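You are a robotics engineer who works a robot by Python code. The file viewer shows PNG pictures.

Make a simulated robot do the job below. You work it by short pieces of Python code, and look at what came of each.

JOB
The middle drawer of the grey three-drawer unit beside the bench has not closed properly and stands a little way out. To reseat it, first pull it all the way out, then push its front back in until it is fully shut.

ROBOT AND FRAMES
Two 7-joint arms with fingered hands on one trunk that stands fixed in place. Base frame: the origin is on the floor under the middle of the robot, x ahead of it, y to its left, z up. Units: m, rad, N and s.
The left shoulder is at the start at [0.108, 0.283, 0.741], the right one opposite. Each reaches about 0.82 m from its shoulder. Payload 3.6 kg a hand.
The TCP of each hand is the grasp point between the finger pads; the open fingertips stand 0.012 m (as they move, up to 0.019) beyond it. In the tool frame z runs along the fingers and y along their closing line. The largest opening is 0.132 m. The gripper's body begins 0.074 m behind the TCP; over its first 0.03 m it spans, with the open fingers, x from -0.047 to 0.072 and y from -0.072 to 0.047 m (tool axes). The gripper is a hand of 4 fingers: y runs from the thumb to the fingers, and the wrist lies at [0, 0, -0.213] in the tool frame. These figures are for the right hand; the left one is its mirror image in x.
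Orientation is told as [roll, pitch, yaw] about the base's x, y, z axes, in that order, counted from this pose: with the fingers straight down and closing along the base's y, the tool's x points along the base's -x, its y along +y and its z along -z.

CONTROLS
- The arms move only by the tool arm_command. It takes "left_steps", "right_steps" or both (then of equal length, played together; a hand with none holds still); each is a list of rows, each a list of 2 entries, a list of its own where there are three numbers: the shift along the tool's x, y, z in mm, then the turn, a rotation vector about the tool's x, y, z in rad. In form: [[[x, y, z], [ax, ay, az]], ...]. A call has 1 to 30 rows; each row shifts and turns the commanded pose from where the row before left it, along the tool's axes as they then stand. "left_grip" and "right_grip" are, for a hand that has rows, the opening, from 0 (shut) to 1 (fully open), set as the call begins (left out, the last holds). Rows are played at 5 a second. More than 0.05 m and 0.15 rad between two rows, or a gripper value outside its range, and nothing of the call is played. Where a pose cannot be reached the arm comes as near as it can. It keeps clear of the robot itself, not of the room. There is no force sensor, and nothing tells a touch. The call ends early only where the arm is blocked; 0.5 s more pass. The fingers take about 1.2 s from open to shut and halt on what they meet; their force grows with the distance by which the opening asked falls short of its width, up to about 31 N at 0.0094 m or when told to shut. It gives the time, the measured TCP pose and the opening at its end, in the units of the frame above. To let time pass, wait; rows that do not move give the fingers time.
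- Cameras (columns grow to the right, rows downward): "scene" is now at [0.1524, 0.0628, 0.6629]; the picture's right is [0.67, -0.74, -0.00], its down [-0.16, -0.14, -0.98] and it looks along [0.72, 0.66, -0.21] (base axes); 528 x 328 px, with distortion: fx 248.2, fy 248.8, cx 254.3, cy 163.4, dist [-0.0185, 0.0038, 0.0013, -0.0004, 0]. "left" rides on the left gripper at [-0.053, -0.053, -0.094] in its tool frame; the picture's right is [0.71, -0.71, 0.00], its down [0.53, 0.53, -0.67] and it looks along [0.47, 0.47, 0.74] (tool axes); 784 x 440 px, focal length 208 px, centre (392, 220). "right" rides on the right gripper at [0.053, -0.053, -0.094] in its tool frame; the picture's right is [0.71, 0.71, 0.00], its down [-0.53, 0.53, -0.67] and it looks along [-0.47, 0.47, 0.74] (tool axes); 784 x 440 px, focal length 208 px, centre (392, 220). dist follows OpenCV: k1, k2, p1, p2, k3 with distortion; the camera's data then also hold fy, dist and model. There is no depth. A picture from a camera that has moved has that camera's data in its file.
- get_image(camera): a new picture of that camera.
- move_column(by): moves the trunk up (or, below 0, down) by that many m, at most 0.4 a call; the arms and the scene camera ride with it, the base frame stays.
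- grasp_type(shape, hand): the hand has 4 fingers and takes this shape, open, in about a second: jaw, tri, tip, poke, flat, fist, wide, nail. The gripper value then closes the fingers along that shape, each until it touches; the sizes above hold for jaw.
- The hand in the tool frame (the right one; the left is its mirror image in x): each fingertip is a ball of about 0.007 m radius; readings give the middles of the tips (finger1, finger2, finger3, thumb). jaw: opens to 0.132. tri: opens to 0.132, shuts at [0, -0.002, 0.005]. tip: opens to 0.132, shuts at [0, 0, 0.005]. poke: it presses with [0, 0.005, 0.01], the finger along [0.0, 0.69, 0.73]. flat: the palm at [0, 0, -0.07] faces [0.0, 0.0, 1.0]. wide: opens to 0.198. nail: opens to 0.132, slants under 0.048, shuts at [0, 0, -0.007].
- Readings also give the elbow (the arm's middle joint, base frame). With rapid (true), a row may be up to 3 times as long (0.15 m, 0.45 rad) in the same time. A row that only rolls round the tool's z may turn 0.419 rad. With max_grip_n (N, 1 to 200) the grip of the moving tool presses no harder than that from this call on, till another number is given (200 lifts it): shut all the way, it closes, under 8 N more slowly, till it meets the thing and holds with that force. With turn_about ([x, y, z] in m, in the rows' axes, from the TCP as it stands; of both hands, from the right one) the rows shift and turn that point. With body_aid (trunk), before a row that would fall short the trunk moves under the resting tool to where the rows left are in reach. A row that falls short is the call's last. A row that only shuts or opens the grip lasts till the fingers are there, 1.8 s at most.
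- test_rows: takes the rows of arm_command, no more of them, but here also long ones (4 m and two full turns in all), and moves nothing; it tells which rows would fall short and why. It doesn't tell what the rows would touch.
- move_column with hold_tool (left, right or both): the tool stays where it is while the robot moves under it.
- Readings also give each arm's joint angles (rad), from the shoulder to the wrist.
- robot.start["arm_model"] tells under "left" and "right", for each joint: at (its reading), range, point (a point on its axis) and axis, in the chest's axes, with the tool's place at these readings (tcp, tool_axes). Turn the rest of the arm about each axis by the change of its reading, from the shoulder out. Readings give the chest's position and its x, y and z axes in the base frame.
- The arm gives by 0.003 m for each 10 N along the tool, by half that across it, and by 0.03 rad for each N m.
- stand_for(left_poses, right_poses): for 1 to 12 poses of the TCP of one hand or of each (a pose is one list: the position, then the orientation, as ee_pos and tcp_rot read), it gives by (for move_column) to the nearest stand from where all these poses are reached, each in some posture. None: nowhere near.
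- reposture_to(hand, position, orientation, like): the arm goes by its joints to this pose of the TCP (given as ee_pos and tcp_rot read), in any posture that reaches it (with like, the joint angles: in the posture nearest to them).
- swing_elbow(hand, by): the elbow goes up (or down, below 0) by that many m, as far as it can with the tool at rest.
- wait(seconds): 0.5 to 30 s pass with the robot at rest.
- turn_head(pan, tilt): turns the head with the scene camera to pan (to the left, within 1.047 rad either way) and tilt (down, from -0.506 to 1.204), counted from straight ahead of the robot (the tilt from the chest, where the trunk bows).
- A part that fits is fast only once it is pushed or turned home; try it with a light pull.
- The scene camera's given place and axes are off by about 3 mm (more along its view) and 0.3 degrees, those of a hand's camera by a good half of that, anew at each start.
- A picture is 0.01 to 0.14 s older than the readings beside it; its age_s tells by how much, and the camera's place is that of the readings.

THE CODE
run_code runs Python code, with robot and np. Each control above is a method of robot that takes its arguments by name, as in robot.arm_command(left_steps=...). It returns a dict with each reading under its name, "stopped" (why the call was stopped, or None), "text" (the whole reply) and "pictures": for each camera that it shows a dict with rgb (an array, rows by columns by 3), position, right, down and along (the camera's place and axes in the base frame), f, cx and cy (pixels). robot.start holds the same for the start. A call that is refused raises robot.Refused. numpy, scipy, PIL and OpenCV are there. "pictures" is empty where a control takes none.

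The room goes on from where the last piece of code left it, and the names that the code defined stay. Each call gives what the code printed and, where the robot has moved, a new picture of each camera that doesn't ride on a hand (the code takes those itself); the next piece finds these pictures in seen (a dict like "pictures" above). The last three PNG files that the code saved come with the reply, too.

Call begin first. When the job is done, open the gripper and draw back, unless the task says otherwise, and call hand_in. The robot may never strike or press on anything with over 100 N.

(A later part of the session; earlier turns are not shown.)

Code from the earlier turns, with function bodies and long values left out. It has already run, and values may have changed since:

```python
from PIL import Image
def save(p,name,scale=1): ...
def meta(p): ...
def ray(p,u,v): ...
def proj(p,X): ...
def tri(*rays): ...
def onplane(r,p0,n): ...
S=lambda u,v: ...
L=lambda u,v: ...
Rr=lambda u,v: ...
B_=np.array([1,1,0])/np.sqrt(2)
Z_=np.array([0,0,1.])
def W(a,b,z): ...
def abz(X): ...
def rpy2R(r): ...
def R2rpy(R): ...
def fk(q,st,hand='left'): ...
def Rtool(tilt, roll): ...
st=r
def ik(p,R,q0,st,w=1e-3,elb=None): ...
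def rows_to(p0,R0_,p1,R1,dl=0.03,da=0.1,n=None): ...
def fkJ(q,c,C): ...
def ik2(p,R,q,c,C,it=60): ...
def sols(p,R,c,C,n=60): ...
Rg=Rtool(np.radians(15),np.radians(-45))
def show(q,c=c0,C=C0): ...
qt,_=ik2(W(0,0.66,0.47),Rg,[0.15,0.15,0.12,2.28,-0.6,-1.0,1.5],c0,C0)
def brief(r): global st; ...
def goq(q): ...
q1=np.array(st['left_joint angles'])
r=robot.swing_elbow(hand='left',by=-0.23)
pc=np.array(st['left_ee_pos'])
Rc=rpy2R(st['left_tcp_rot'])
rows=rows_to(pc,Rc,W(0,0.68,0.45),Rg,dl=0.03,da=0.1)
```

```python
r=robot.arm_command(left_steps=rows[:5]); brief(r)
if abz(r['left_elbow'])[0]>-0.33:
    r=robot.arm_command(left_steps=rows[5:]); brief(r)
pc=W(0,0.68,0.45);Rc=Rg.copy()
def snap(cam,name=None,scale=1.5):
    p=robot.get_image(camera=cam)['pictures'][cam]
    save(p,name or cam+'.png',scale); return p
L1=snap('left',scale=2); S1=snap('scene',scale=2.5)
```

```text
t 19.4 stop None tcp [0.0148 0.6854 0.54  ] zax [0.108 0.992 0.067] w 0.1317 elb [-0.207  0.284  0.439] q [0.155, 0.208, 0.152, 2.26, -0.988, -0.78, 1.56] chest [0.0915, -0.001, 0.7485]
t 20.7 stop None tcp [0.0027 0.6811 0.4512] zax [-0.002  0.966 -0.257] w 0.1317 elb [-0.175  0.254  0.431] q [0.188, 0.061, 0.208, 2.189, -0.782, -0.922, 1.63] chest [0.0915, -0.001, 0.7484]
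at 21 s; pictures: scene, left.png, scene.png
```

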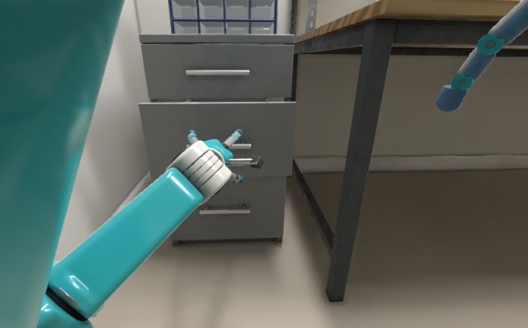

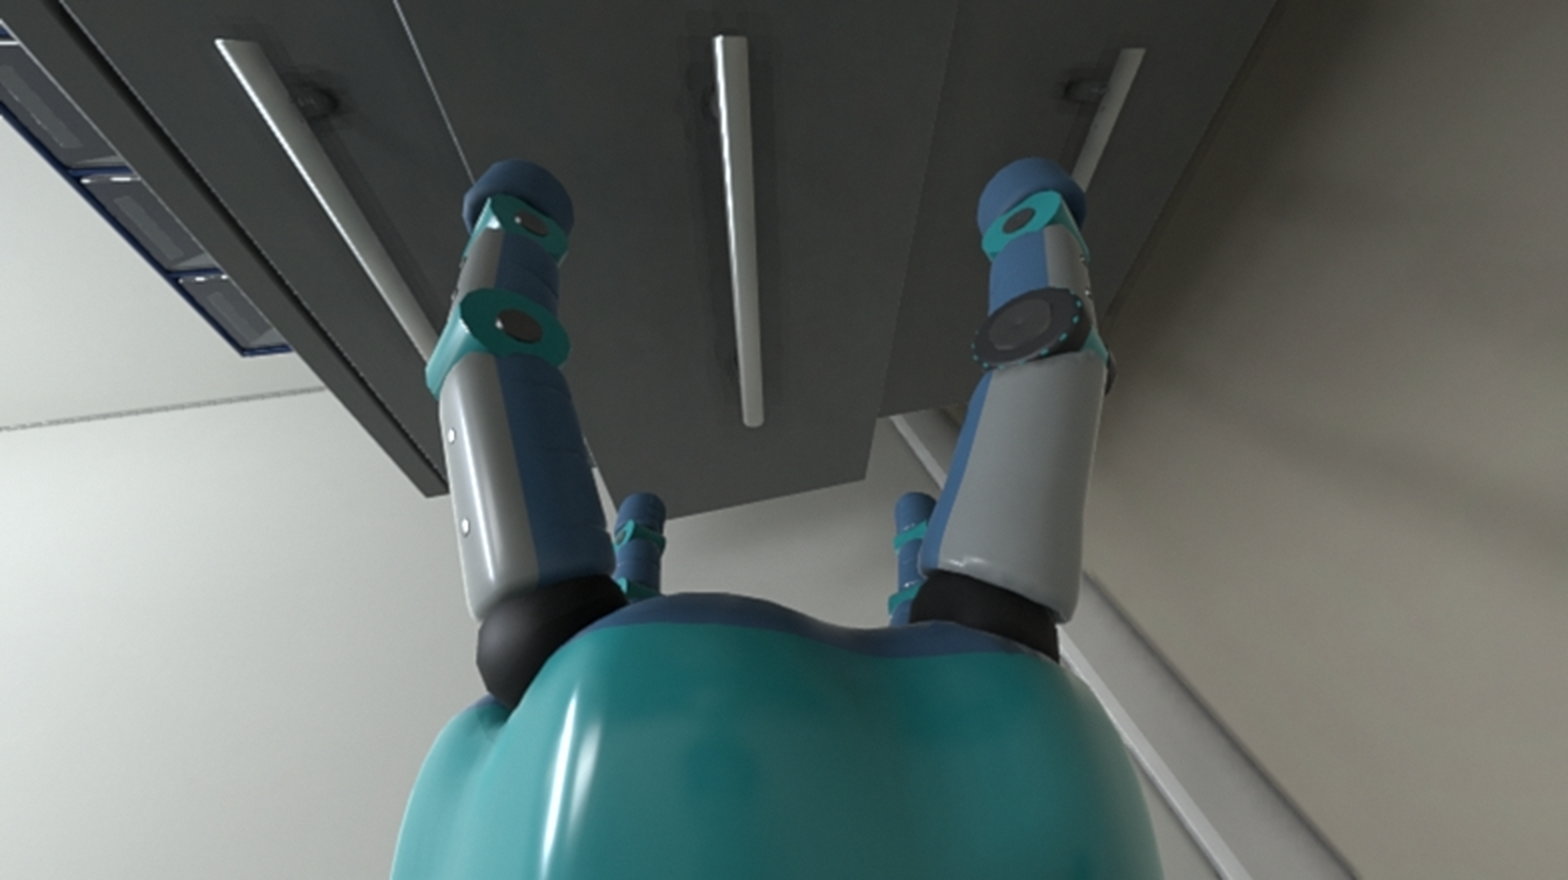

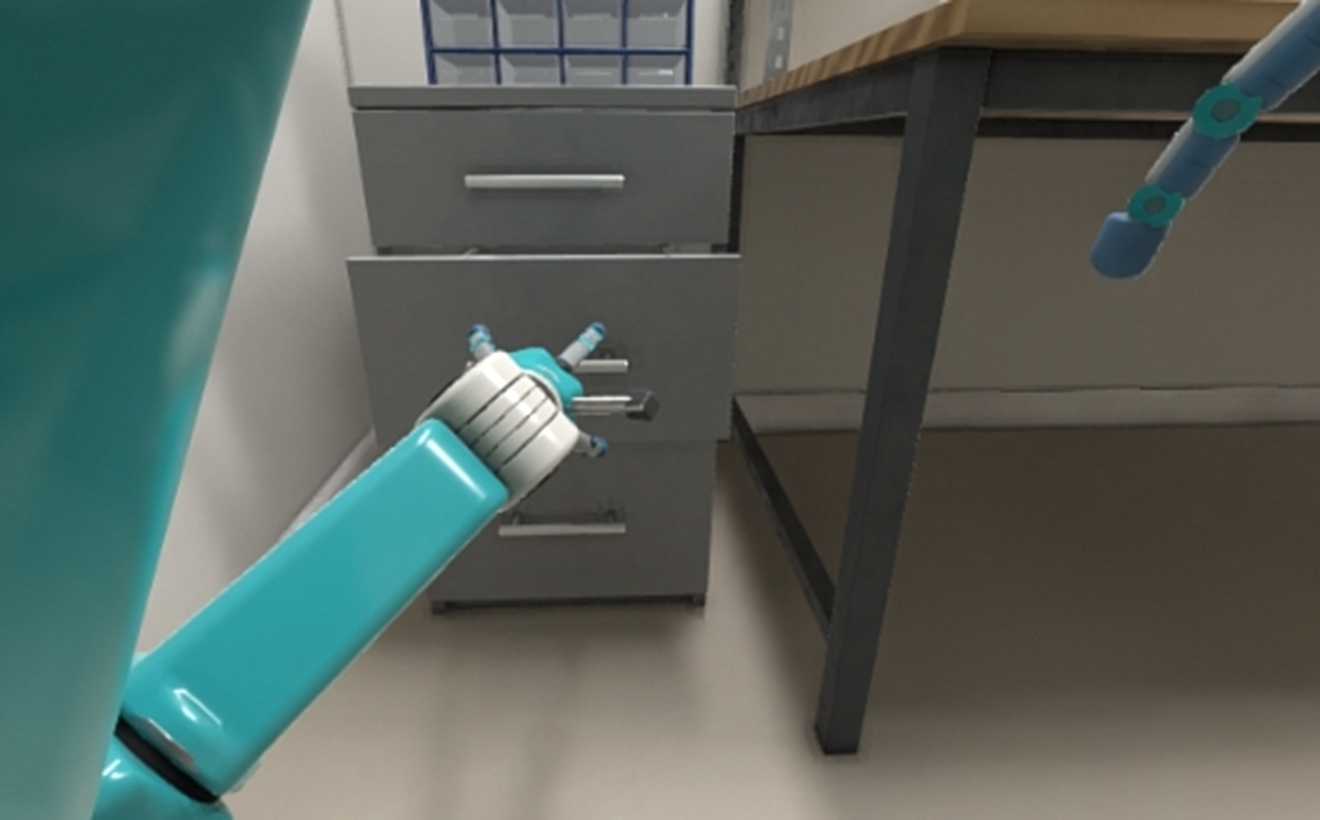

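```python
def go(p,R=None,grip=None,dl=0.02,da=0.08,n=None,extra=0,**kw):
    global pc,Rc
    R=Rc if R is None else R
    rows=rows_to(pc,Rc,p,R,dl=dl,da=da,n=n)+[[[0,0,0],[0,0,0]]]*extra
    if grip is not None: kw['left_grip']=grip
    r=robot.arm_command(left_steps=rows,**kw)
    pc=np.array(p,float);Rc=R.copy()
    brief(r); print('   lag(mm a,b,z)',np.round(abz(np.array(r['left_ee_pos'])-pc)*1000,1))
    return r
r=go(W(0,0.70,0.53))
L2=snap('left',scale=2)
print(r['text'][-300:])
```

```text
t 22.1 stop None tcp [0.0005 0.7002 0.5323] zax [-0.     0.966 -0.258] w 0.1317 elb [-0.165  0.318  0.432] q [0.325, 0.187, 0.271, 2.346, -0.583, -1.185, 1.426] chest [0.0915, -0.001, 0.7486]
   lag(mm a,b,z) [0.5 0.2 2.3]
2, 0.22]
right_elbow: [0.4504, -0.2661, 0.759]
left joints allow a turn about the tool's z of: [5.934, -1.047]
trunk travel left (down, up): [-0.025, 0.651]
chest position: [0.0915, -0.001, 0.7486]
chest axes: [[0.902, 0.0, -0.4317], [0.0, 1.0, 0.0], [0.4317, 0.0, 0.902]]
head pan, tilt: [0.74, 0.4]
at 22 s; pictures: scene, left.png
```

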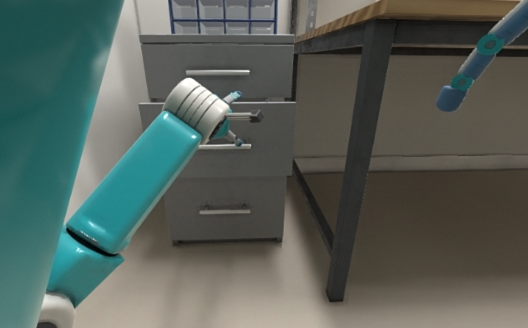

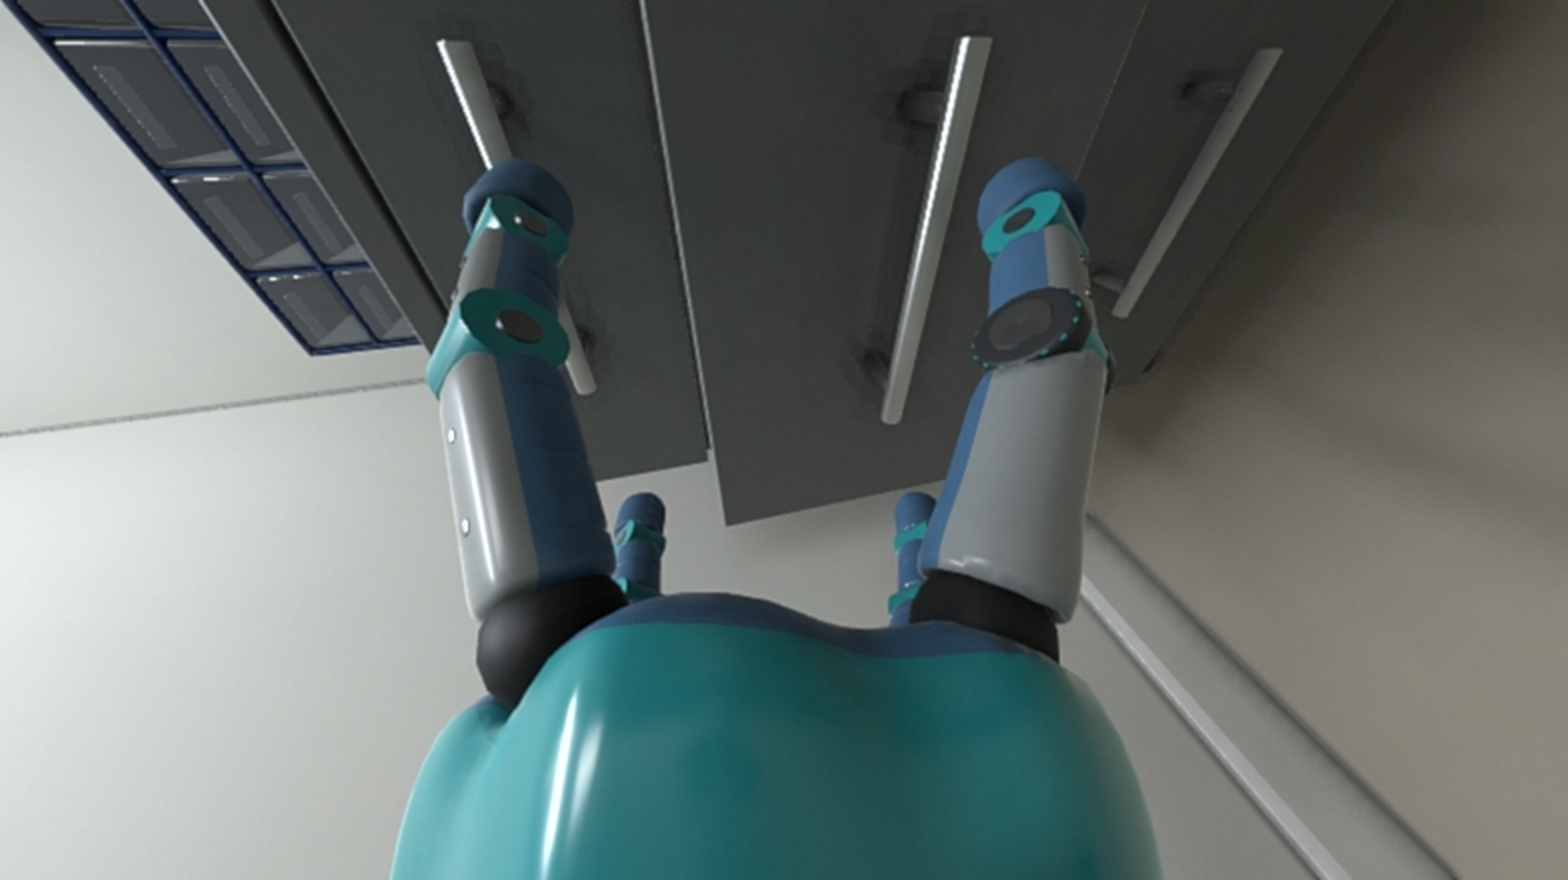

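```python
def ry(p,u,v,s=2): return ray(p,(u+.5)/s-.5,(v+.5)/s-.5)
def T(name,*rays):
    X,e=tri(*rays); print(name,np.round(abz(X),4),np.round(e,4)); return X
hR=T('mid R',ry(L1,730,37),ry(L2,975,38))
hL=T('mid L',ry(L1,753,423),ry(L2,891,421))
T('mid R+scene',ry(L1,730,37),ry(L2,975,38),ry(S1,628,366,2.5))
T('mid L+L0',ry(L1,753,423),ry(L2,891,421),L(315,163))
T('top R',ry(L1,236,41),ry(L2,454,41))
T('top R+scene',ry(L1,236,41),ry(L2,454,41),ry(S1,624,181,2.5))
T('top L',ry(L2,587,392),ry(S1,465,181,2.5))
T('low R',ry(L1,1133,49),ry(L2,1270,49))
T('front TL',ry(L2,727,525),L(272,364),ry(S1,347,261,2.5))
T('front TL2',ry(L2,727,525),L(272,364))
T('top BL',ry(L2,707,462),L(170,369))
print('front BL',abz(onplane(ry(L1,865,478),W(0,0.839,0),B_)))
print('front TR',abz(onplane(ry(S1,739,258,2.5),W(0,0.839,0),B_)))
print('post base R',abz(onplane(ry(L2,905,106),W(0,0,hR[2]),Z_)))
print('post base L',abz(onplane(ry(L2,868,362),W(0,0,hL[2]),Z_)))
# bar diameter
a1=ry(L1,713,37)[1];a2=ry(L1,747,37)[1]
print('dia',np.arccos(a1@a2)*np.linalg.norm(hR-L1['position']))
```

```text
mid R [0.0857 0.7863 0.4414] [0.0004 0.0004]
mid L [-0.0847  0.7847  0.442 ] [0.0002 0.0002]
mid R+scene [0.0849 0.7886 0.4358] [0.0053 0.0035 0.0086]
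mid L+L0 [-0.0821  0.7821  0.443 ] [0.0006 0.0007 0.0004]
top R [0.0854 0.8656 0.6252] [0.0001 0.0001]
top R+scene [0.0837 0.842  0.6149] [0.0026 0.004  0.0027]
top L [-0.0823  0.8546  0.6183] [0.0062 0.0062]
low R [0.0867 0.8697 0.1805] [0.0004 0.0004]
front TL [-0.2117  0.8285  0.5426] [0.006  0.0012 0.0069]
front TL2 [-0.2057  0.8235  0.5482] [0.0011 0.0011]
top BL [-0.2041  0.9     0.5549] [0.0014 0.0014]
front BL [-0.2231  0.839   0.3247]
front TR [0.2076 0.839  0.5331]
post base R [0.0646 0.8298 0.4414]
post base L [-0.0671  0.8259  0.442 ]
dia 0.01162063093444001
at 22 s; pictures: none, as the robot has not moved
```

```python
bar=W(0.0,0.7855,0.442)
zt=Rg[:,2]
r=go(bar-0.07*zt,grip=0.5)
r=go(bar-0.035*zt,extra=2)
print(r['left_fingertips'])
L3=snap('left',scale=2)
from PIL import ImageDraw
def mark(p,pts,name,s=2):
    im=Image.fromarray(p['rgb'].astype(np.uint8)).resize((p['rgb'].shape[1]*s,p['rgb'].shape[0]*s),Image.LANCZOS)
    d=ImageDraw.Draw(im)
    for X in pts:
        u,v=(proj(p,X)+.5)*s-.5; d.ellipse([u-3,v-3,u+3,v+3],outline=(255,0,0))
    im.save(name)
def tips(r):
    R=rpy2R(r['left_tcp_rot']);p=np.array(r['left_ee_pos'])
    return [p+R@np.array(t) for t in r['left_fingertips']]
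mark(L3,[hR,hL,bar]+tips(r),'left.png')
S3=snap('scene'); mark(S3,[hR,hL,bar]+tips(r),'scene.png',3)
```

```text
t 23.5 stop None tcp [0.0019 0.7192 0.4616] zax [-0.001  0.966 -0.257] w 0.0695 elb [-0.171  0.295  0.429] q [0.274, 0.143, 0.272, 2.131, -0.681, -0.948, 1.588] chest [0.0916, -0.001, 0.7483]
   lag(mm a,b,z) [1.9 1.3 1.5]
t 24.5 stop None tcp [0.0003 0.7526 0.4526] zax [ 0.002  0.966 -0.259] w 0.0653 elb [-0.167  0.323  0.431] q [0.332, 0.208, 0.312, 2.014, -0.641, -0.908, 1.621] chest [0.0915, -0.001, 0.7487]
   lag(mm a,b,z) [0.3 1.  1.5]
[[-0.0398, -0.0002, 0.0048], [0.0, 0.0397, 0.0046], [0.0389, 0.0003, 0.0053], [0.0002, -0.0402, 0.0056]]
at 25 s; pictures: scene, left.png, scene.png
```

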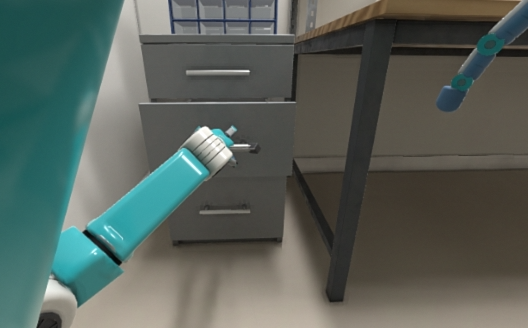

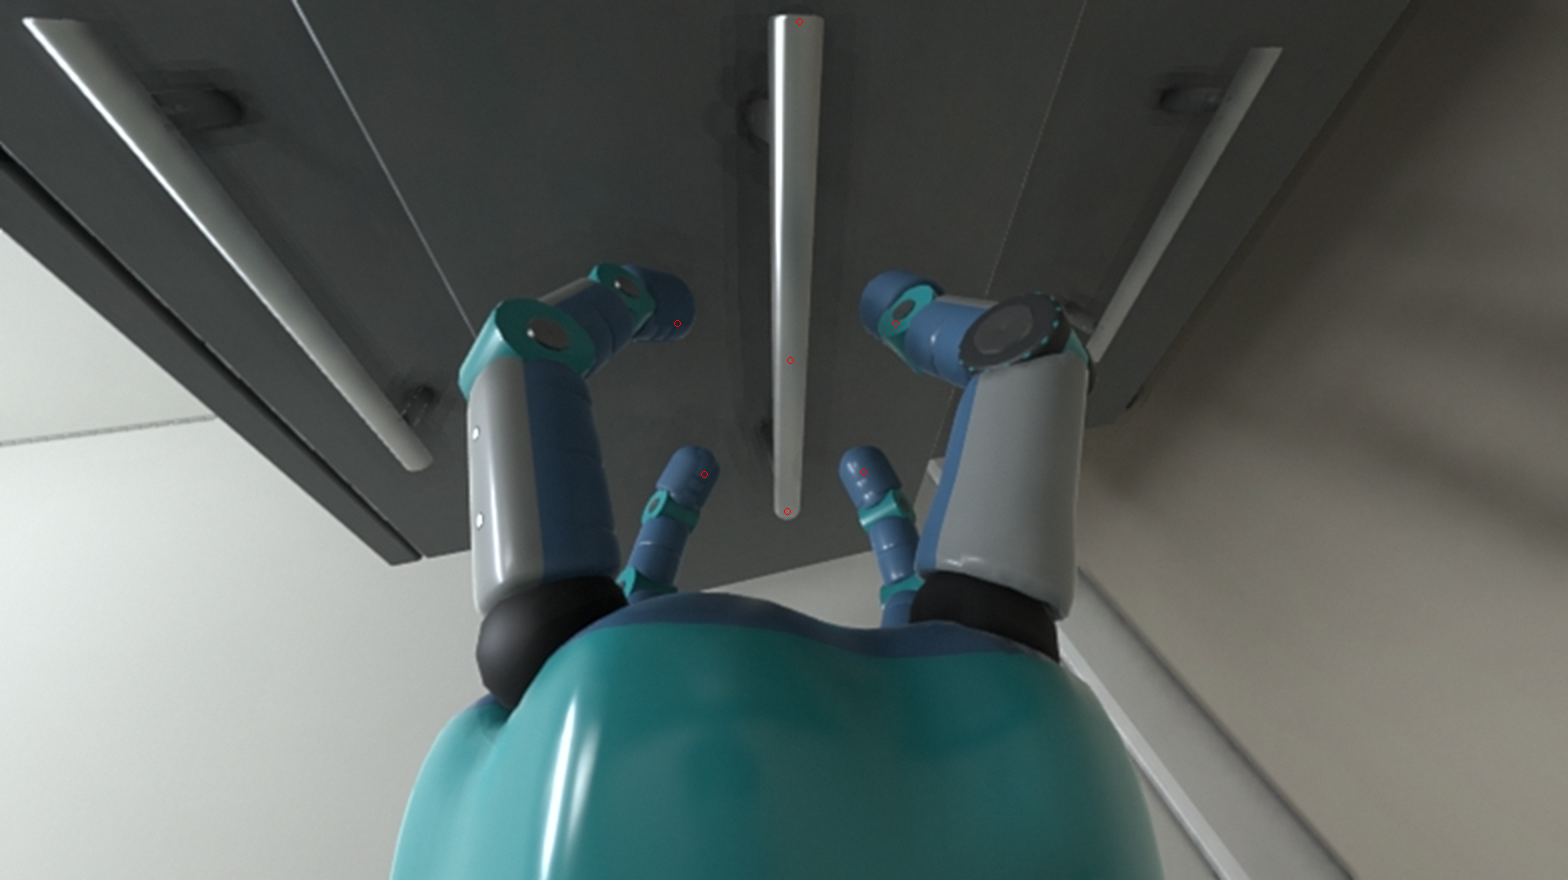

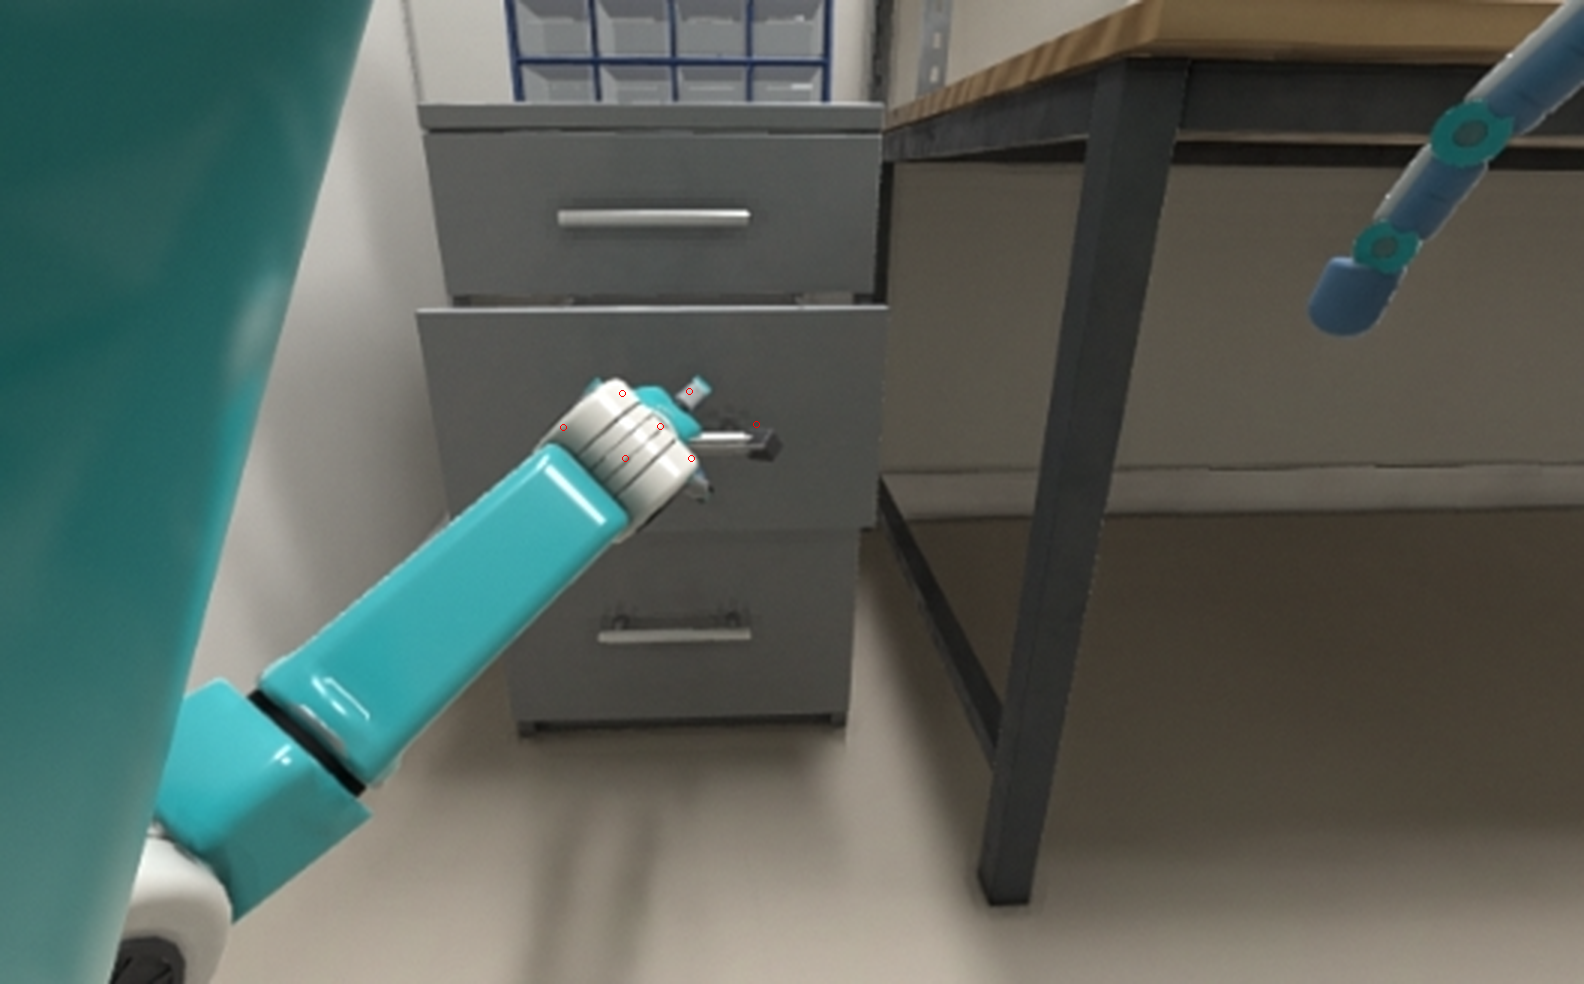

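```python
hR=T('mid R',ry(L1,730,37),ry(L2,975,38),ry(L3,797,17))
hL=T('mid L',ry(L1,753,423),ry(L2,891,421),ry(L3,787,514))
bar=(hR+hL)/2; print(abz(bar))
g=bar+0.008*zt-W(0,0.001,0.0015)
r=go(g,grip=0.4,dl=0.008,extra=1)
L4=snap('left','left_a.png',scale=1.5)
r=go(g,grip=0.0,extra=4)
print(r['left_fingertips'])
L5=snap('left','left_b.png',scale=1.5)
```

```text
mid R [0.0859 0.7859 0.4418] [0.0003 0.0006 0.0005]
mid L [-0.0835  0.783   0.4426] [0.0006 0.0004 0.0006]
[0.0012 0.7844 0.4422]
t 26.1 stop None tcp [0.0015 0.7915 0.4392] zax [ 0.002  0.966 -0.257] w 0.0533 elb [-0.157  0.352  0.436] q [0.405, 0.258, 0.354, 1.859, -0.621, -0.836, 1.646] chest [0.0915, -0.001, 0.7487]
   lag(mm a,b,z) [0.3 0.3 0.6]
t 29.4 stop None tcp [0.0018 0.7918 0.4387] zax [ 0.001  0.966 -0.258] w 0.003 elb [-0.157  0.355  0.437] q [0.408, 0.258, 0.354, 1.854, -0.623, -0.834, 1.648] chest [0.0919, -0.0007, 0.7485]
   lag(mm a,b,z) [0.6 0.6 0.1]
[[-0.0039, 0.0001, 0.0046], [0.0005, 0.0061, 0.0054], [0.0037, 0.0, 0.0035], [0.0003, -0.0062, 0.003]]
at 29 s; pictures: scene, left_a.png, left_b.png
```

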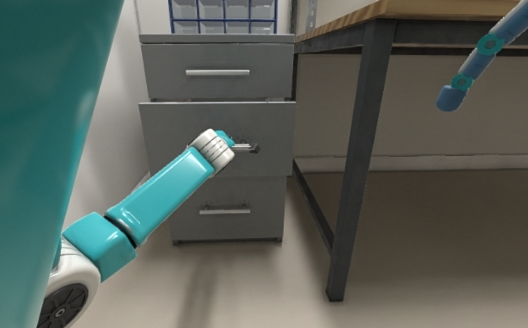

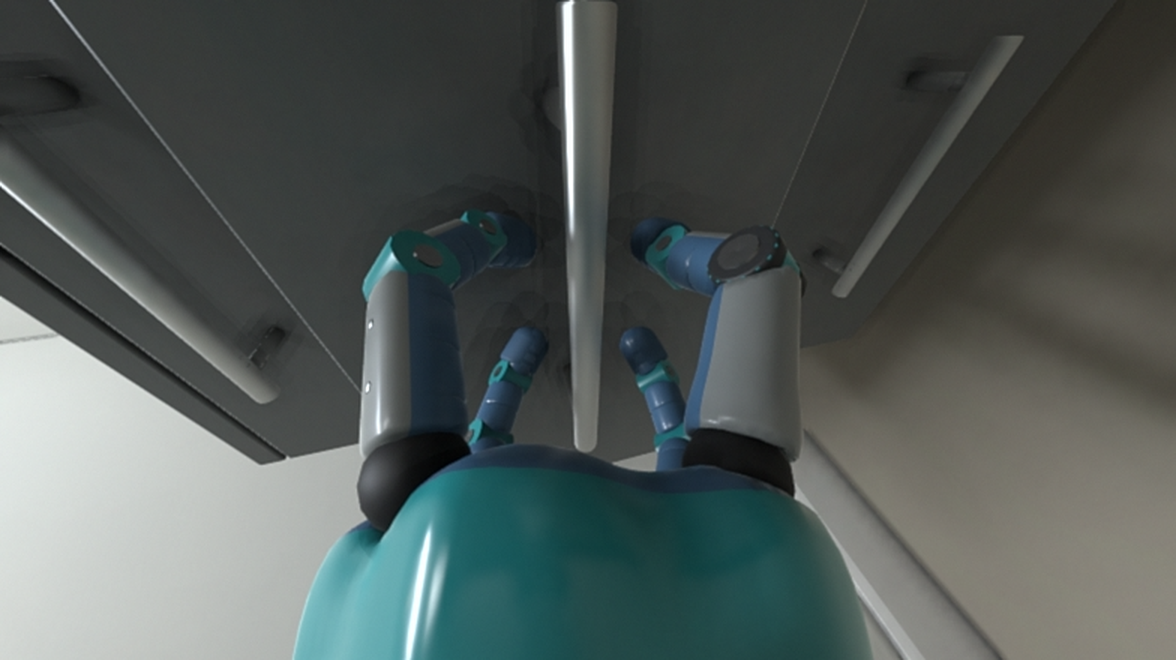

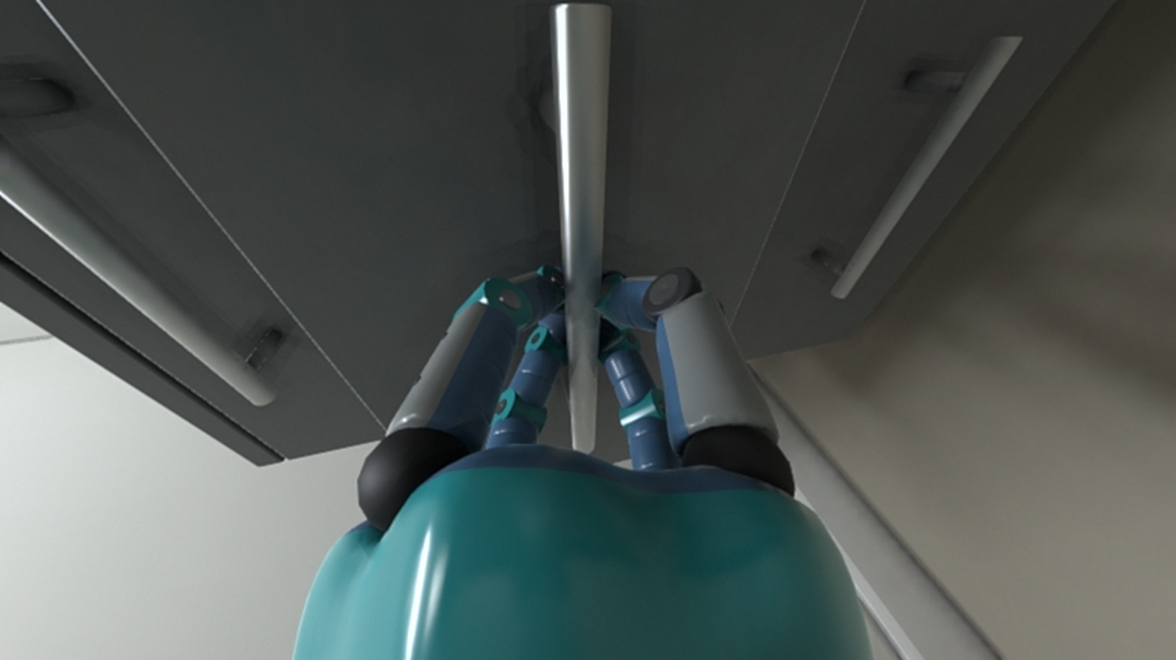

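```python
log=[]
def step(db,n=2):
    r=go(pc+db*B_,n=n)
    lag=abz(np.array(r['left_ee_pos'])-pc)
    log.append((abz(pc)[1],*lag,r['left_grip_width']))
    return r,lag
for i in range(5):
    r,lag=step(-0.01)
    if r['stopped'] or lag[1]>0.009 or r['left_grip_width']>0.012: break
print(r['left_fingertips'])
L6=snap('left',scale=1.5)
```

```text
t 30.2 stop None tcp [0.0025 0.7823 0.438 ] zax [ 0.001  0.966 -0.259] w 0.0033 elb [-0.159  0.342  0.435] q [0.389, 0.236, 0.347, 1.885, -0.637, -0.841, 1.646] chest [0.0919, -0.0007, 0.7486]
   lag(mm a,b,z) [ 1.3  1.2 -0.6]
t 31.0 stop None tcp [0.0022 0.7729 0.4384] zax [ 0.     0.966 -0.258] w 0.0033 elb [-0.162  0.331  0.436] q [0.372, 0.216, 0.34, 1.915, -0.649, -0.846, 1.642] chest [0.0918, -0.0008, 0.7486]
   lag(mm a,b,z) [ 1.   1.8 -0.2]
t 31.8 stop None tcp [0.0039 0.763  0.437 ] zax [ 0.     0.966 -0.258] w 0.0033 elb [-0.162  0.326  0.433] q [0.354, 0.197, 0.332, 1.941, -0.663, -0.852, 1.641] chest [0.0918, -0.0007, 0.7486]
   lag(mm a,b,z) [ 2.7  1.9 -1.6]
t 32.6 stop None tcp [0.0028 0.7529 0.4377] zax [ 0.001  0.966 -0.259] w 0.0033 elb [-0.163  0.32   0.433] q [0.332, 0.188, 0.312, 1.972, -0.677, -0.866, 1.651] chest [0.092, -0.0008, 0.7482]
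   lag(mm a,b,z) [ 1.6  1.8 -0.9]
t 33.3 stop None tcp [0.0021 0.7427 0.4384] zax [-0.     0.966 -0.258] w 0.0033 elb [-0.167  0.308  0.432] q [0.312, 0.168, 0.302, 2.0, -0.693, -0.869, 1.649] chest [0.092, -0.0007, 0.7482]
   lag(mm a,b,z) [ 0.9  1.6 -0.2]
[[-0.0039, 0.0001, 0.0046], [0.0005, 0.0061, 0.0054], [0.0037, 0.0, 0.0035], [0.0003, -0.0062, 0.003]]
at 33 s; pictures: scene, left.png
```

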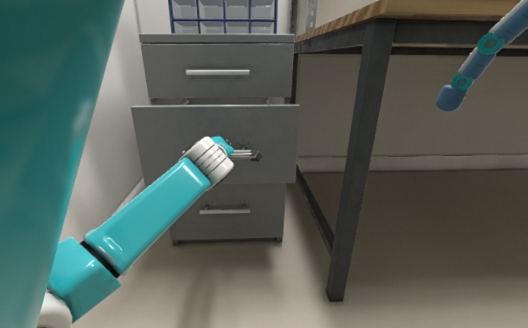

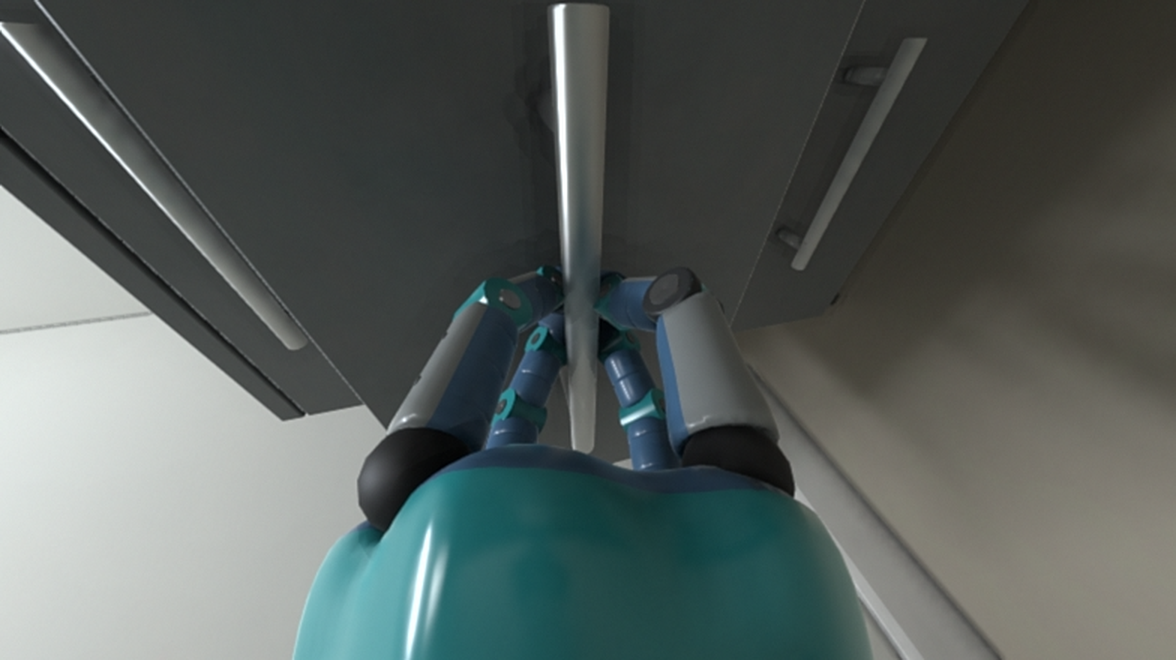

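```python
print(robot.test_rows(left_steps=rows_to(pc,Rc,pc-0.36*B_,Rc,dl=0.02))['text'])
for i in range(15):
    r,lag=step(-0.01)
    if r['stopped'] or lag[1]>0.005 or r['left_grip_width']>0.007 or abz(r['left_elbow'])[0]<-0.32: break
print(r['left_fingertips'])
L6=snap('left',scale=1.5)
```

```text
every row is in reach
left fingertips at the last pose, as now bent (base frame): [[0.277, 0.268, 0.44], [0.273, 0.274, 0.441], [0.272, 0.271, 0.434], [0.276, 0.265, 0.433]]
t 34.1 stop None tcp [0.0032 0.7339 0.4374] zax [-0.002  0.966 -0.259] w 0.0033 elb [-0.167  0.299  0.43 ] q [0.293, 0.145, 0.29, 2.028, -0.71, -0.873, 1.649] chest [0.0919, -0.0008, 0.7482]
   lag(mm a,b,z) [ 2.   2.7 -1.2]
t 34.8 stop None tcp [0.0015 0.722  0.4387] zax [-0.002  0.966 -0.259] w 0.0034 elb [-0.169  0.29   0.431] q [0.272, 0.122, 0.279, 2.054, -0.726, -0.874, 1.648] chest [0.0919, -0.0008, 0.7482]
   lag(mm a,b,z) [0.3 0.9 0.1]
t 35.5 stop None tcp [0.0023 0.7138 0.4379] zax [-0.001  0.966 -0.26 ] w 0.0034 elb [-0.167  0.285  0.431] q [0.253, 0.103, 0.267, 2.08, -0.742, -0.878, 1.646] chest [0.092, -0.0007, 0.7481]
   lag(mm a,b,z) [ 1.   2.6 -0.7]
t 36.2 stop None tcp [0.0023 0.7042 0.4385] zax [-0.001  0.966 -0.26 ] w 0.0034 elb [-0.167  0.271  0.432] q [0.234, 0.08, 0.255, 2.105, -0.761, -0.876, 1.646] chest [0.092, -0.0007, 0.7481]
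   lag(mm a,b,z) [ 1.1  3.  -0.1]
t 37.1 stop None tcp [0.0041 0.6945 0.4372] zax [-0.003  0.966 -0.259] w 0.0034 elb [-0.172  0.262  0.432] q [0.211, 0.072, 0.23, 2.124, -0.784, -0.885, 1.66] chest [0.0918, -0.0007, 0.7487]
   lag(mm a,b,z) [ 2.9  3.4 -1.4]
t 37.9 stop None tcp [0.0023 0.683  0.4362] zax [ 0.002  0.966 -0.26 ] w 0.0034 elb [-0.172  0.256  0.431] q [0.188, 0.047, 0.216, 2.147, -0.805, -0.878, 1.663] chest [0.0917, -0.0008, 0.7487]
   lag(mm a,b,z) [ 1.1  1.8 -2.4]
t 38.6 stop None tcp [0.0024 0.6737 0.4375] zax [ 0.     0.966 -0.258] w 0.0034 elb [-0.17   0.245  0.43 ] q [0.168, 0.024, 0.201, 2.168, -0.827, -0.874, 1.667] chest [0.0917, -0.0007, 0.7487]
   lag(mm a,b,z) [ 1.2  2.6 -1.1]
t 39.3 stop None tcp [0.0035 0.6628 0.4378] zax [ 0.     0.966 -0.258] w 0.0034 elb [-0.171  0.233  0.435] q [0.145, 0.0, 0.183, 2.189, -0.853, -0.869, 1.669] chest [0.0917, -0.0007, 0.7487]
   lag(mm a,b,z) [ 2.3  1.7 -0.8]
t 40.2 stop None tcp [0.0023 0.6527 0.4376] zax [ 0.     0.966 -0.258] w 0.0033 elb [-0.17   0.225  0.437] q [0.119, -0.023, 0.164, 2.21, -0.876, -0.862, 1.674] chest [0.0917, -0.0008, 0.7487]
   lag(mm a,b,z) [ 1.   1.5 -1. ]
t 41.0 stop None tcp [0.0023 0.6433 0.4372] zax [-0.003  0.966 -0.257] w 0.0034 elb [-0.172  0.213  0.436] q [0.098, -0.045, 0.147, 2.229, -0.899, -0.859, 1.676] chest [0.0919, -0.0007, 0.7486]
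   lag(mm a,b,z) [ 1.   2.2 -1.4]
t 41.9 stop None tcp [0.0027 0.6317 0.4386] zax [ 0.002  0.966 -0.259] w 0.0034 elb [-0.176  0.203  0.441] q [0.068, -0.059, 0.117, 2.251, -0.93, -0.86, 1.689] chest [0.0922, 0.0008, 0.7468]
   lag(mm a,b,z) [ 1.5  0.6 -0. ]
t 42.7 stop None tcp [0.0014 0.6213 0.4377] zax [-0.002  0.966 -0.259] w 0.0034 elb [-0.172  0.194  0.439] q [0.044, -0.082, 0.098, 2.265, -0.958, -0.852, 1.698] chest [0.0922, 0.0007, 0.7469]
   lag(mm a,b,z) [ 0.2  0.1 -0.9]
t 43.5 stop None tcp [0.0012 0.6131 0.4377] zax [-0.002  0.966 -0.259] w 0.0034 elb [-0.174  0.183  0.446] q [0.019, -0.103, 0.077, 2.281, -0.984, -0.843, 1.705] chest [0.0922, 0.0007, 0.7468]
   lag(mm a,b,z) [-0.   2.  -0.9]
t 44.2 stop None tcp [0.0025 0.6036 0.4379] zax [ 0.001  0.966 -0.26 ] w 0.0034 elb [-0.172  0.171  0.446] q [-0.009, -0.127, 0.054, 2.295, -1.016, -0.831, 1.716] chest [0.0922, 0.0007, 0.7468]
   lag(mm a,b,z) [ 1.3  2.4 -0.7]
t 44.9 stop None tcp [0.0016 0.5927 0.4377] zax [-0.001  0.966 -0.258] w 0.0034 elb [-0.173  0.162  0.453] q [-0.037, -0.15, 0.03, 2.307, -1.049, -0.819, 1.73] chest [0.0922, 0.0008, 0.7468]
   lag(mm a,b,z) [ 0.3  1.5 -0.9]
[[-0.0039, 0.0001, 0.0046], [0.0005, 0.0061, 0.0054], [0.0037, 0.0, 0.0035], [0.0003, -0.0062, 0.003]]
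at 45 s; pictures: scene, left.png
```

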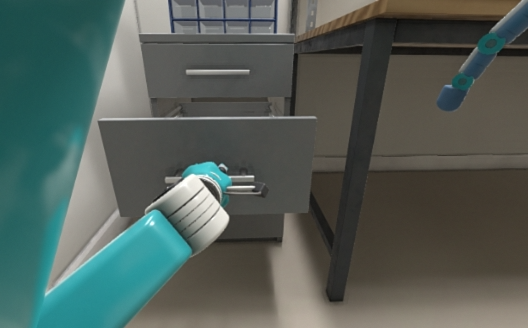

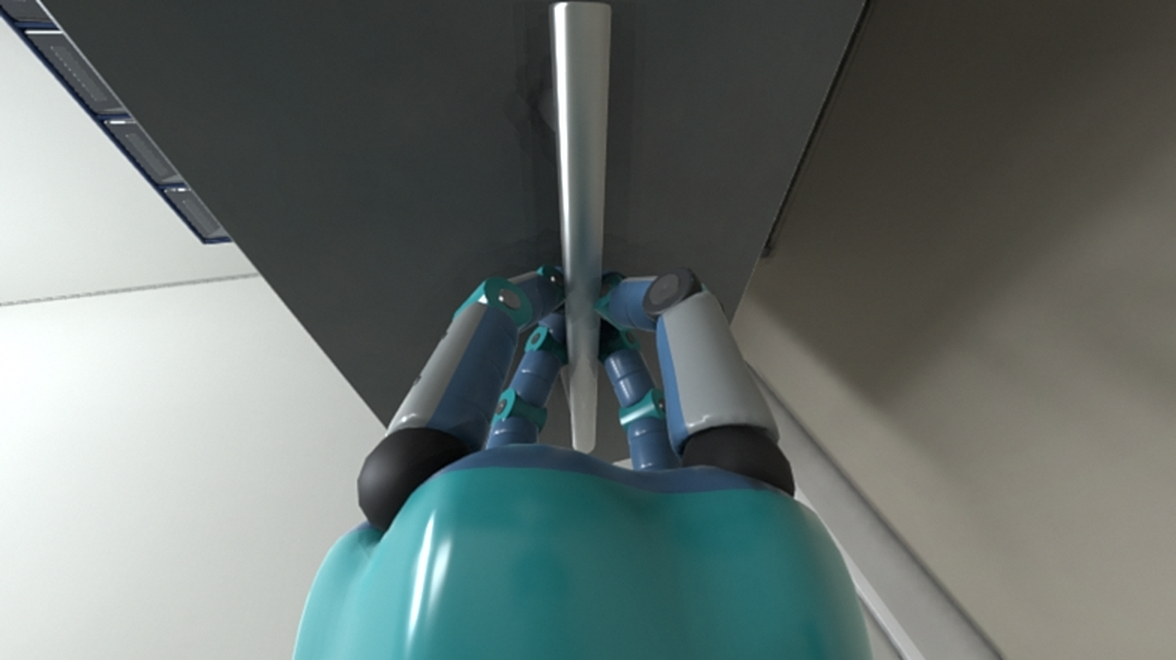

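```python
for i in range(14):
    r,lag=step(-0.008)
    if r['stopped'] or lag[1]>0.005 or r['left_grip_width']>0.006 or abz(r['left_elbow'])[0]<-0.32: break
print(r['left_fingertips'])
L7=snap('left',scale=1.5)
```

```text
t 45.7 stop None tcp [0.0016 0.5869 0.438 ] zax [-0.002  0.966 -0.257] w 0.0034 elb [-0.174  0.153  0.457] q [-0.061, -0.168, 0.01, 2.316, -1.079, -0.806, 1.745] chest [0.0923, 0.0008, 0.7468]
   lag(mm a,b,z) [ 0.3  3.7 -0.6]
t 46.5 stop None tcp [0.0033 0.5759 0.4369] zax [-0.003  0.966 -0.257] w 0.0034 elb [-0.177  0.143  0.464] q [-0.087, -0.175, -0.019, 2.321, -1.114, -0.806, 1.77] chest [0.0923, -0.0002, 0.7488]
   lag(mm a,b,z) [ 2.   0.7 -1.7]
t 47.2 stop None tcp [0.0017 0.5706 0.4372] zax [-0.002  0.966 -0.257] w 0.0034 elb [-0.184  0.146  0.461] q [-0.11, -0.159, -0.054, 2.33, -1.141, -0.826, 1.801] chest [0.0925, -0.0002, 0.7484]
   lag(mm a,b,z) [ 0.5  3.5 -1.4]
t 48.0 stop None tcp [0.0021 0.5614 0.4386] zax [-0.002  0.966 -0.259] w 0.0034 elb [-0.184  0.133  0.467] q [-0.136, -0.176, -0.079, 2.34, -1.171, -0.819, 1.813] chest [0.0925, -0.0002, 0.7484]
   lag(mm a,b,z) [ 0.8  2.2 -0. ]
t 48.8 stop None tcp [0.0016 0.5544 0.4382] zax [ 0.002  0.966 -0.258] w 0.0034 elb [-0.185  0.128  0.472] q [-0.162, -0.19, -0.101, 2.344, -1.204, -0.808, 1.836] chest [0.0924, -0.0002, 0.7484]
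   lag(mm a,b,z) [ 0.4  3.3 -0.4]
t 49.5 stop None tcp [0.0019 0.5453 0.4377] zax [ 0.002  0.966 -0.258] w 0.0034 elb [-0.2    0.134  0.471] q [-0.178, -0.134, -0.155, 2.353, -1.234, -0.869, 1.885] chest [0.0921, -0.0008, 0.7461]
   lag(mm a,b,z) [ 0.7  2.1 -0.9]
t 50.2 stop None tcp [0.0031 0.538  0.4385] zax [-0.003  0.966 -0.257] w 0.0034 elb [-0.201  0.126  0.474] q [-0.202, -0.148, -0.183, 2.358, -1.267, -0.867, 1.901] chest [0.092, -0.0007, 0.7461]
   lag(mm a,b,z) [ 1.9  2.8 -0.1]
t 50.9 stop None tcp [0.0018 0.5295 0.438 ] zax [ 0.001  0.967 -0.256] w 0.0034 elb [-0.204  0.119  0.481] q [-0.23, -0.157, -0.209, 2.363, -1.302, -0.86, 1.923] chest [0.092, -0.0008, 0.7461]
   lag(mm a,b,z) [ 0.6  2.3 -0.6]
t 51.8 stop None tcp [0.0035 0.5212 0.4388] zax [-0.001  0.966 -0.258] w 0.0034 elb [-0.206  0.115  0.486] q [-0.251, -0.166, -0.234, 2.365, -1.337, -0.859, 1.943] chest [0.092, -0.0007, 0.7461]
   lag(mm a,b,z) [2.2 2.  0.2]
t 52.6 stop None tcp [0.0017 0.5118 0.437 ] zax [-0.     0.966 -0.258] w 0.0034 elb [-0.206  0.104  0.493] q [-0.281, -0.173, -0.264, 2.368, -1.374, -0.855, 1.97] chest [0.092, -0.0008, 0.7461]
   lag(mm a,b,z) [ 0.5  0.6 -1.6]
t 53.5 stop None tcp [0.0028 0.5047 0.4389] zax [-0.001  0.966 -0.258] w 0.0034 elb [-0.221  0.118  0.488] q [-0.281, -0.108, -0.318, 2.372, -1.393, -0.934, 2.009] chest [0.0921, -0.0007, 0.7459]
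   lag(mm a,b,z) [1.6 1.6 0.3]
t 54.3 stop None tcp [0.0029 0.4977 0.4393] zax [-0.002  0.966 -0.259] w 0.0034 elb [-0.224  0.11   0.493] q [-0.304, -0.113, -0.346, 2.374, -1.426, -0.935, 2.03] chest [0.0922, -0.0007, 0.7459]
   lag(mm a,b,z) [1.7 2.6 0.7]
t 54.9 stop None tcp [0.0035 0.4903 0.4379] zax [-0.002  0.966 -0.259] w 0.0034 elb [-0.227  0.107  0.497] q [-0.326, -0.115, -0.372, 2.374, -1.457, -0.939, 2.051] chest [0.0922, -0.0007, 0.7459]
   lag(mm a,b,z) [ 2.3  3.1 -0.7]
t 55.6 stop None tcp [0.0025 0.4816 0.4382] zax [ 0.002  0.966 -0.257] w 0.0034 elb [-0.229  0.099  0.499] q [-0.347, -0.117, -0.396, 2.372, -1.491, -0.942, 2.077] chest [0.0921, -0.0008, 0.746]
   lag(mm a,b,z) [ 1.3  2.4 -0.4]
[[-0.0039, 0.0001, 0.0046], [-0.0008, 0.005, 0.0059], [0.0037, 0.0, 0.0035], [0.0003, -0.0062, 0.003]]
at 56 s; pictures: scene, left.png
```

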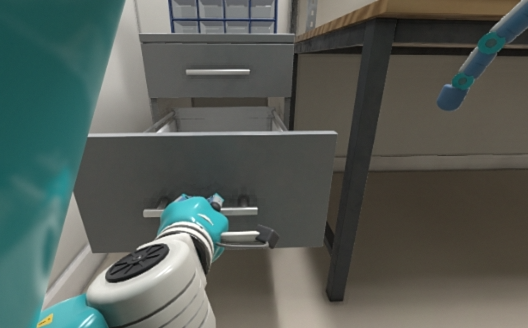

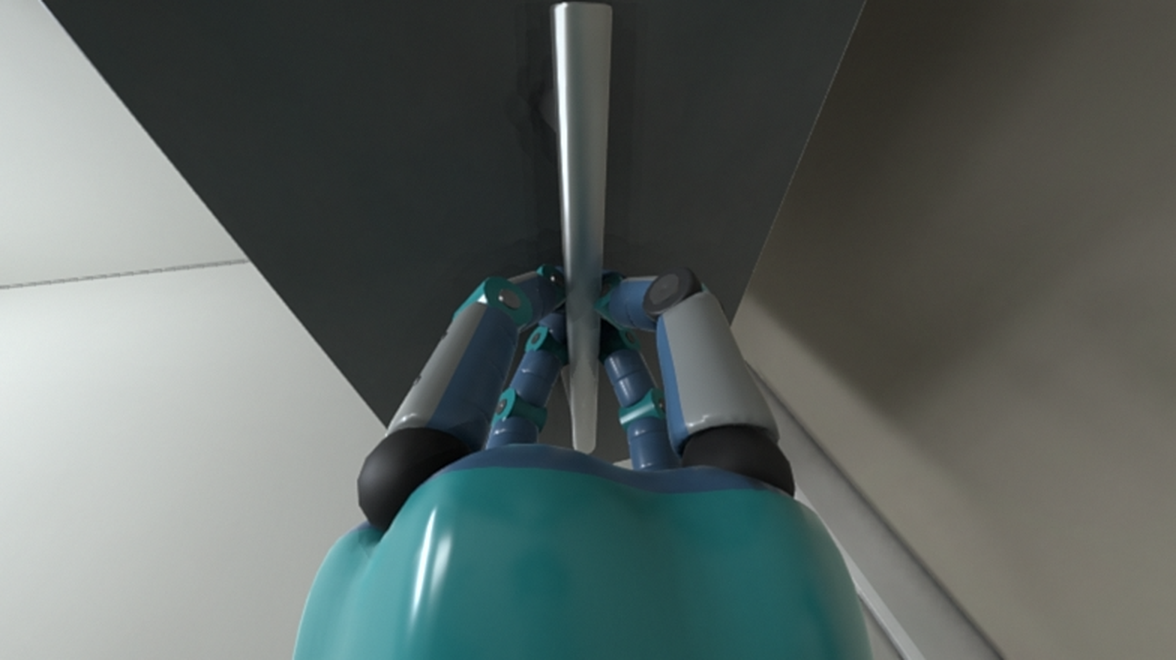

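```python
for i in range(10):
    r,lag=step(-0.006)
    if r['stopped'] or lag[1]>0.0055 or r['left_grip_width']>0.006 or abz(r['left_elbow'])[0]<-0.32: break
print(r['left_fingertips'])
L7=snap('left',scale=1.5); S7=snap('scene',scale=2.5)
```

```text
t 56.3 stop None tcp [0.0016 0.4762 0.4391] zax [ 0.001  0.966 -0.258] w 0.0034 elb [-0.23   0.099  0.502] q [-0.361, -0.119, -0.415, 2.372, -1.513, -0.946, 2.089] chest [0.0922, -0.0007, 0.7459]
   lag(mm a,b,z) [0.4 3.1 0.5]
t 57.0 stop None tcp [0.0007 0.4705 0.4381] zax [ 0.002  0.966 -0.257] w 0.0034 elb [-0.231  0.095  0.508] q [-0.377, -0.119, -0.438, 2.368, -1.543, -0.953, 2.112] chest [0.092, -0.0007, 0.746]
   lag(mm a,b,z) [-0.5  3.3 -0.5]
t 57.7 stop None tcp [0.0035 0.4634 0.4376] zax [ 0.003  0.966 -0.257] w 0.0034 elb [-0.235  0.09   0.51 ] q [-0.394, -0.119, -0.463, 2.367, -1.571, -0.958, 2.131] chest [0.092, -0.0007, 0.7459]
   lag(mm a,b,z) [ 2.2  2.2 -1. ]
t 58.4 stop None tcp [0.0033 0.4566 0.4386] zax [-0.001  0.966 -0.259] w 0.0034 elb [-0.232  0.088  0.514] q [-0.41, -0.119, -0.485, 2.365, -1.597, -0.967, 2.147] chest [0.0921, -0.0006, 0.7459]
   lag(mm a,b,z) [ 2.   1.5 -0. ]
t 59.0 stop None tcp [0.0033 0.4502 0.4383] zax [ 0.001  0.966 -0.259] w 0.0034 elb [-0.24   0.085  0.52 ] q [-0.426, -0.115, -0.506, 2.363, -1.62, -0.974, 2.166] chest [0.0921, -0.0007, 0.7459]
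   lag(mm a,b,z) [ 2.1  1.  -0.3]
t 59.8 stop None tcp [0.0032 0.445  0.4382] zax [-0.001  0.966 -0.259] w 0.0034 elb [-0.238  0.083  0.522] q [-0.44, -0.113, -0.527, 2.36, -1.644, -0.983, 2.185] chest [0.0921, -0.0007, 0.7459]
   lag(mm a,b,z) [ 2.   1.8 -0.4]
t 60.6 stop None tcp [0.0028 0.4405 0.439 ] zax [ 0.001  0.966 -0.259] w 0.0034 elb [-0.242  0.079  0.526] q [-0.45, -0.112, -0.545, 2.356, -1.665, -0.99, 2.201] chest [0.0921, -0.0007, 0.7459]
   lag(mm a,b,z) [1.5 3.3 0.4]
t 61.3 stop None tcp [0.0021 0.4348 0.4376] zax [ 0.001  0.966 -0.259] w 0.0034 elb [-0.242  0.077  0.527] q [-0.463, -0.11, -0.565, 2.353, -1.688, -1.0, 2.218] chest [0.0921, -0.0007, 0.7459]
   lag(mm a,b,z) [ 0.8  3.6 -1. ]
t 61.9 stop None tcp [0.0025 0.427  0.4392] zax [ 0.001  0.966 -0.26 ] w 0.0034 elb [-0.246  0.076  0.532] q [-0.476, -0.106, -0.586, 2.351, -1.709, -1.011, 2.232] chest [0.0922, -0.0007, 0.7459]
   lag(mm a,b,z) [1.3 1.8 0.6]
t 62.8 stop None tcp [0.0021 0.4219 0.4387] zax [-0.001  0.966 -0.258] w 0.0034 elb [-0.248  0.072  0.532] q [-0.487, -0.105, -0.607, 2.344, -1.733, -1.021, 2.248] chest [0.0922, -0.0006, 0.7459]
   lag(mm a,b,z) [0.9 2.7 0.1]
[[-0.0039, 0.0001, 0.0046], [-0.0008, 0.005, 0.0059], [0.0037, 0.0, 0.0035], [0.0003, -0.0062, 0.003]]
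at 63 s; pictures: scene, left.png, scene.png
```

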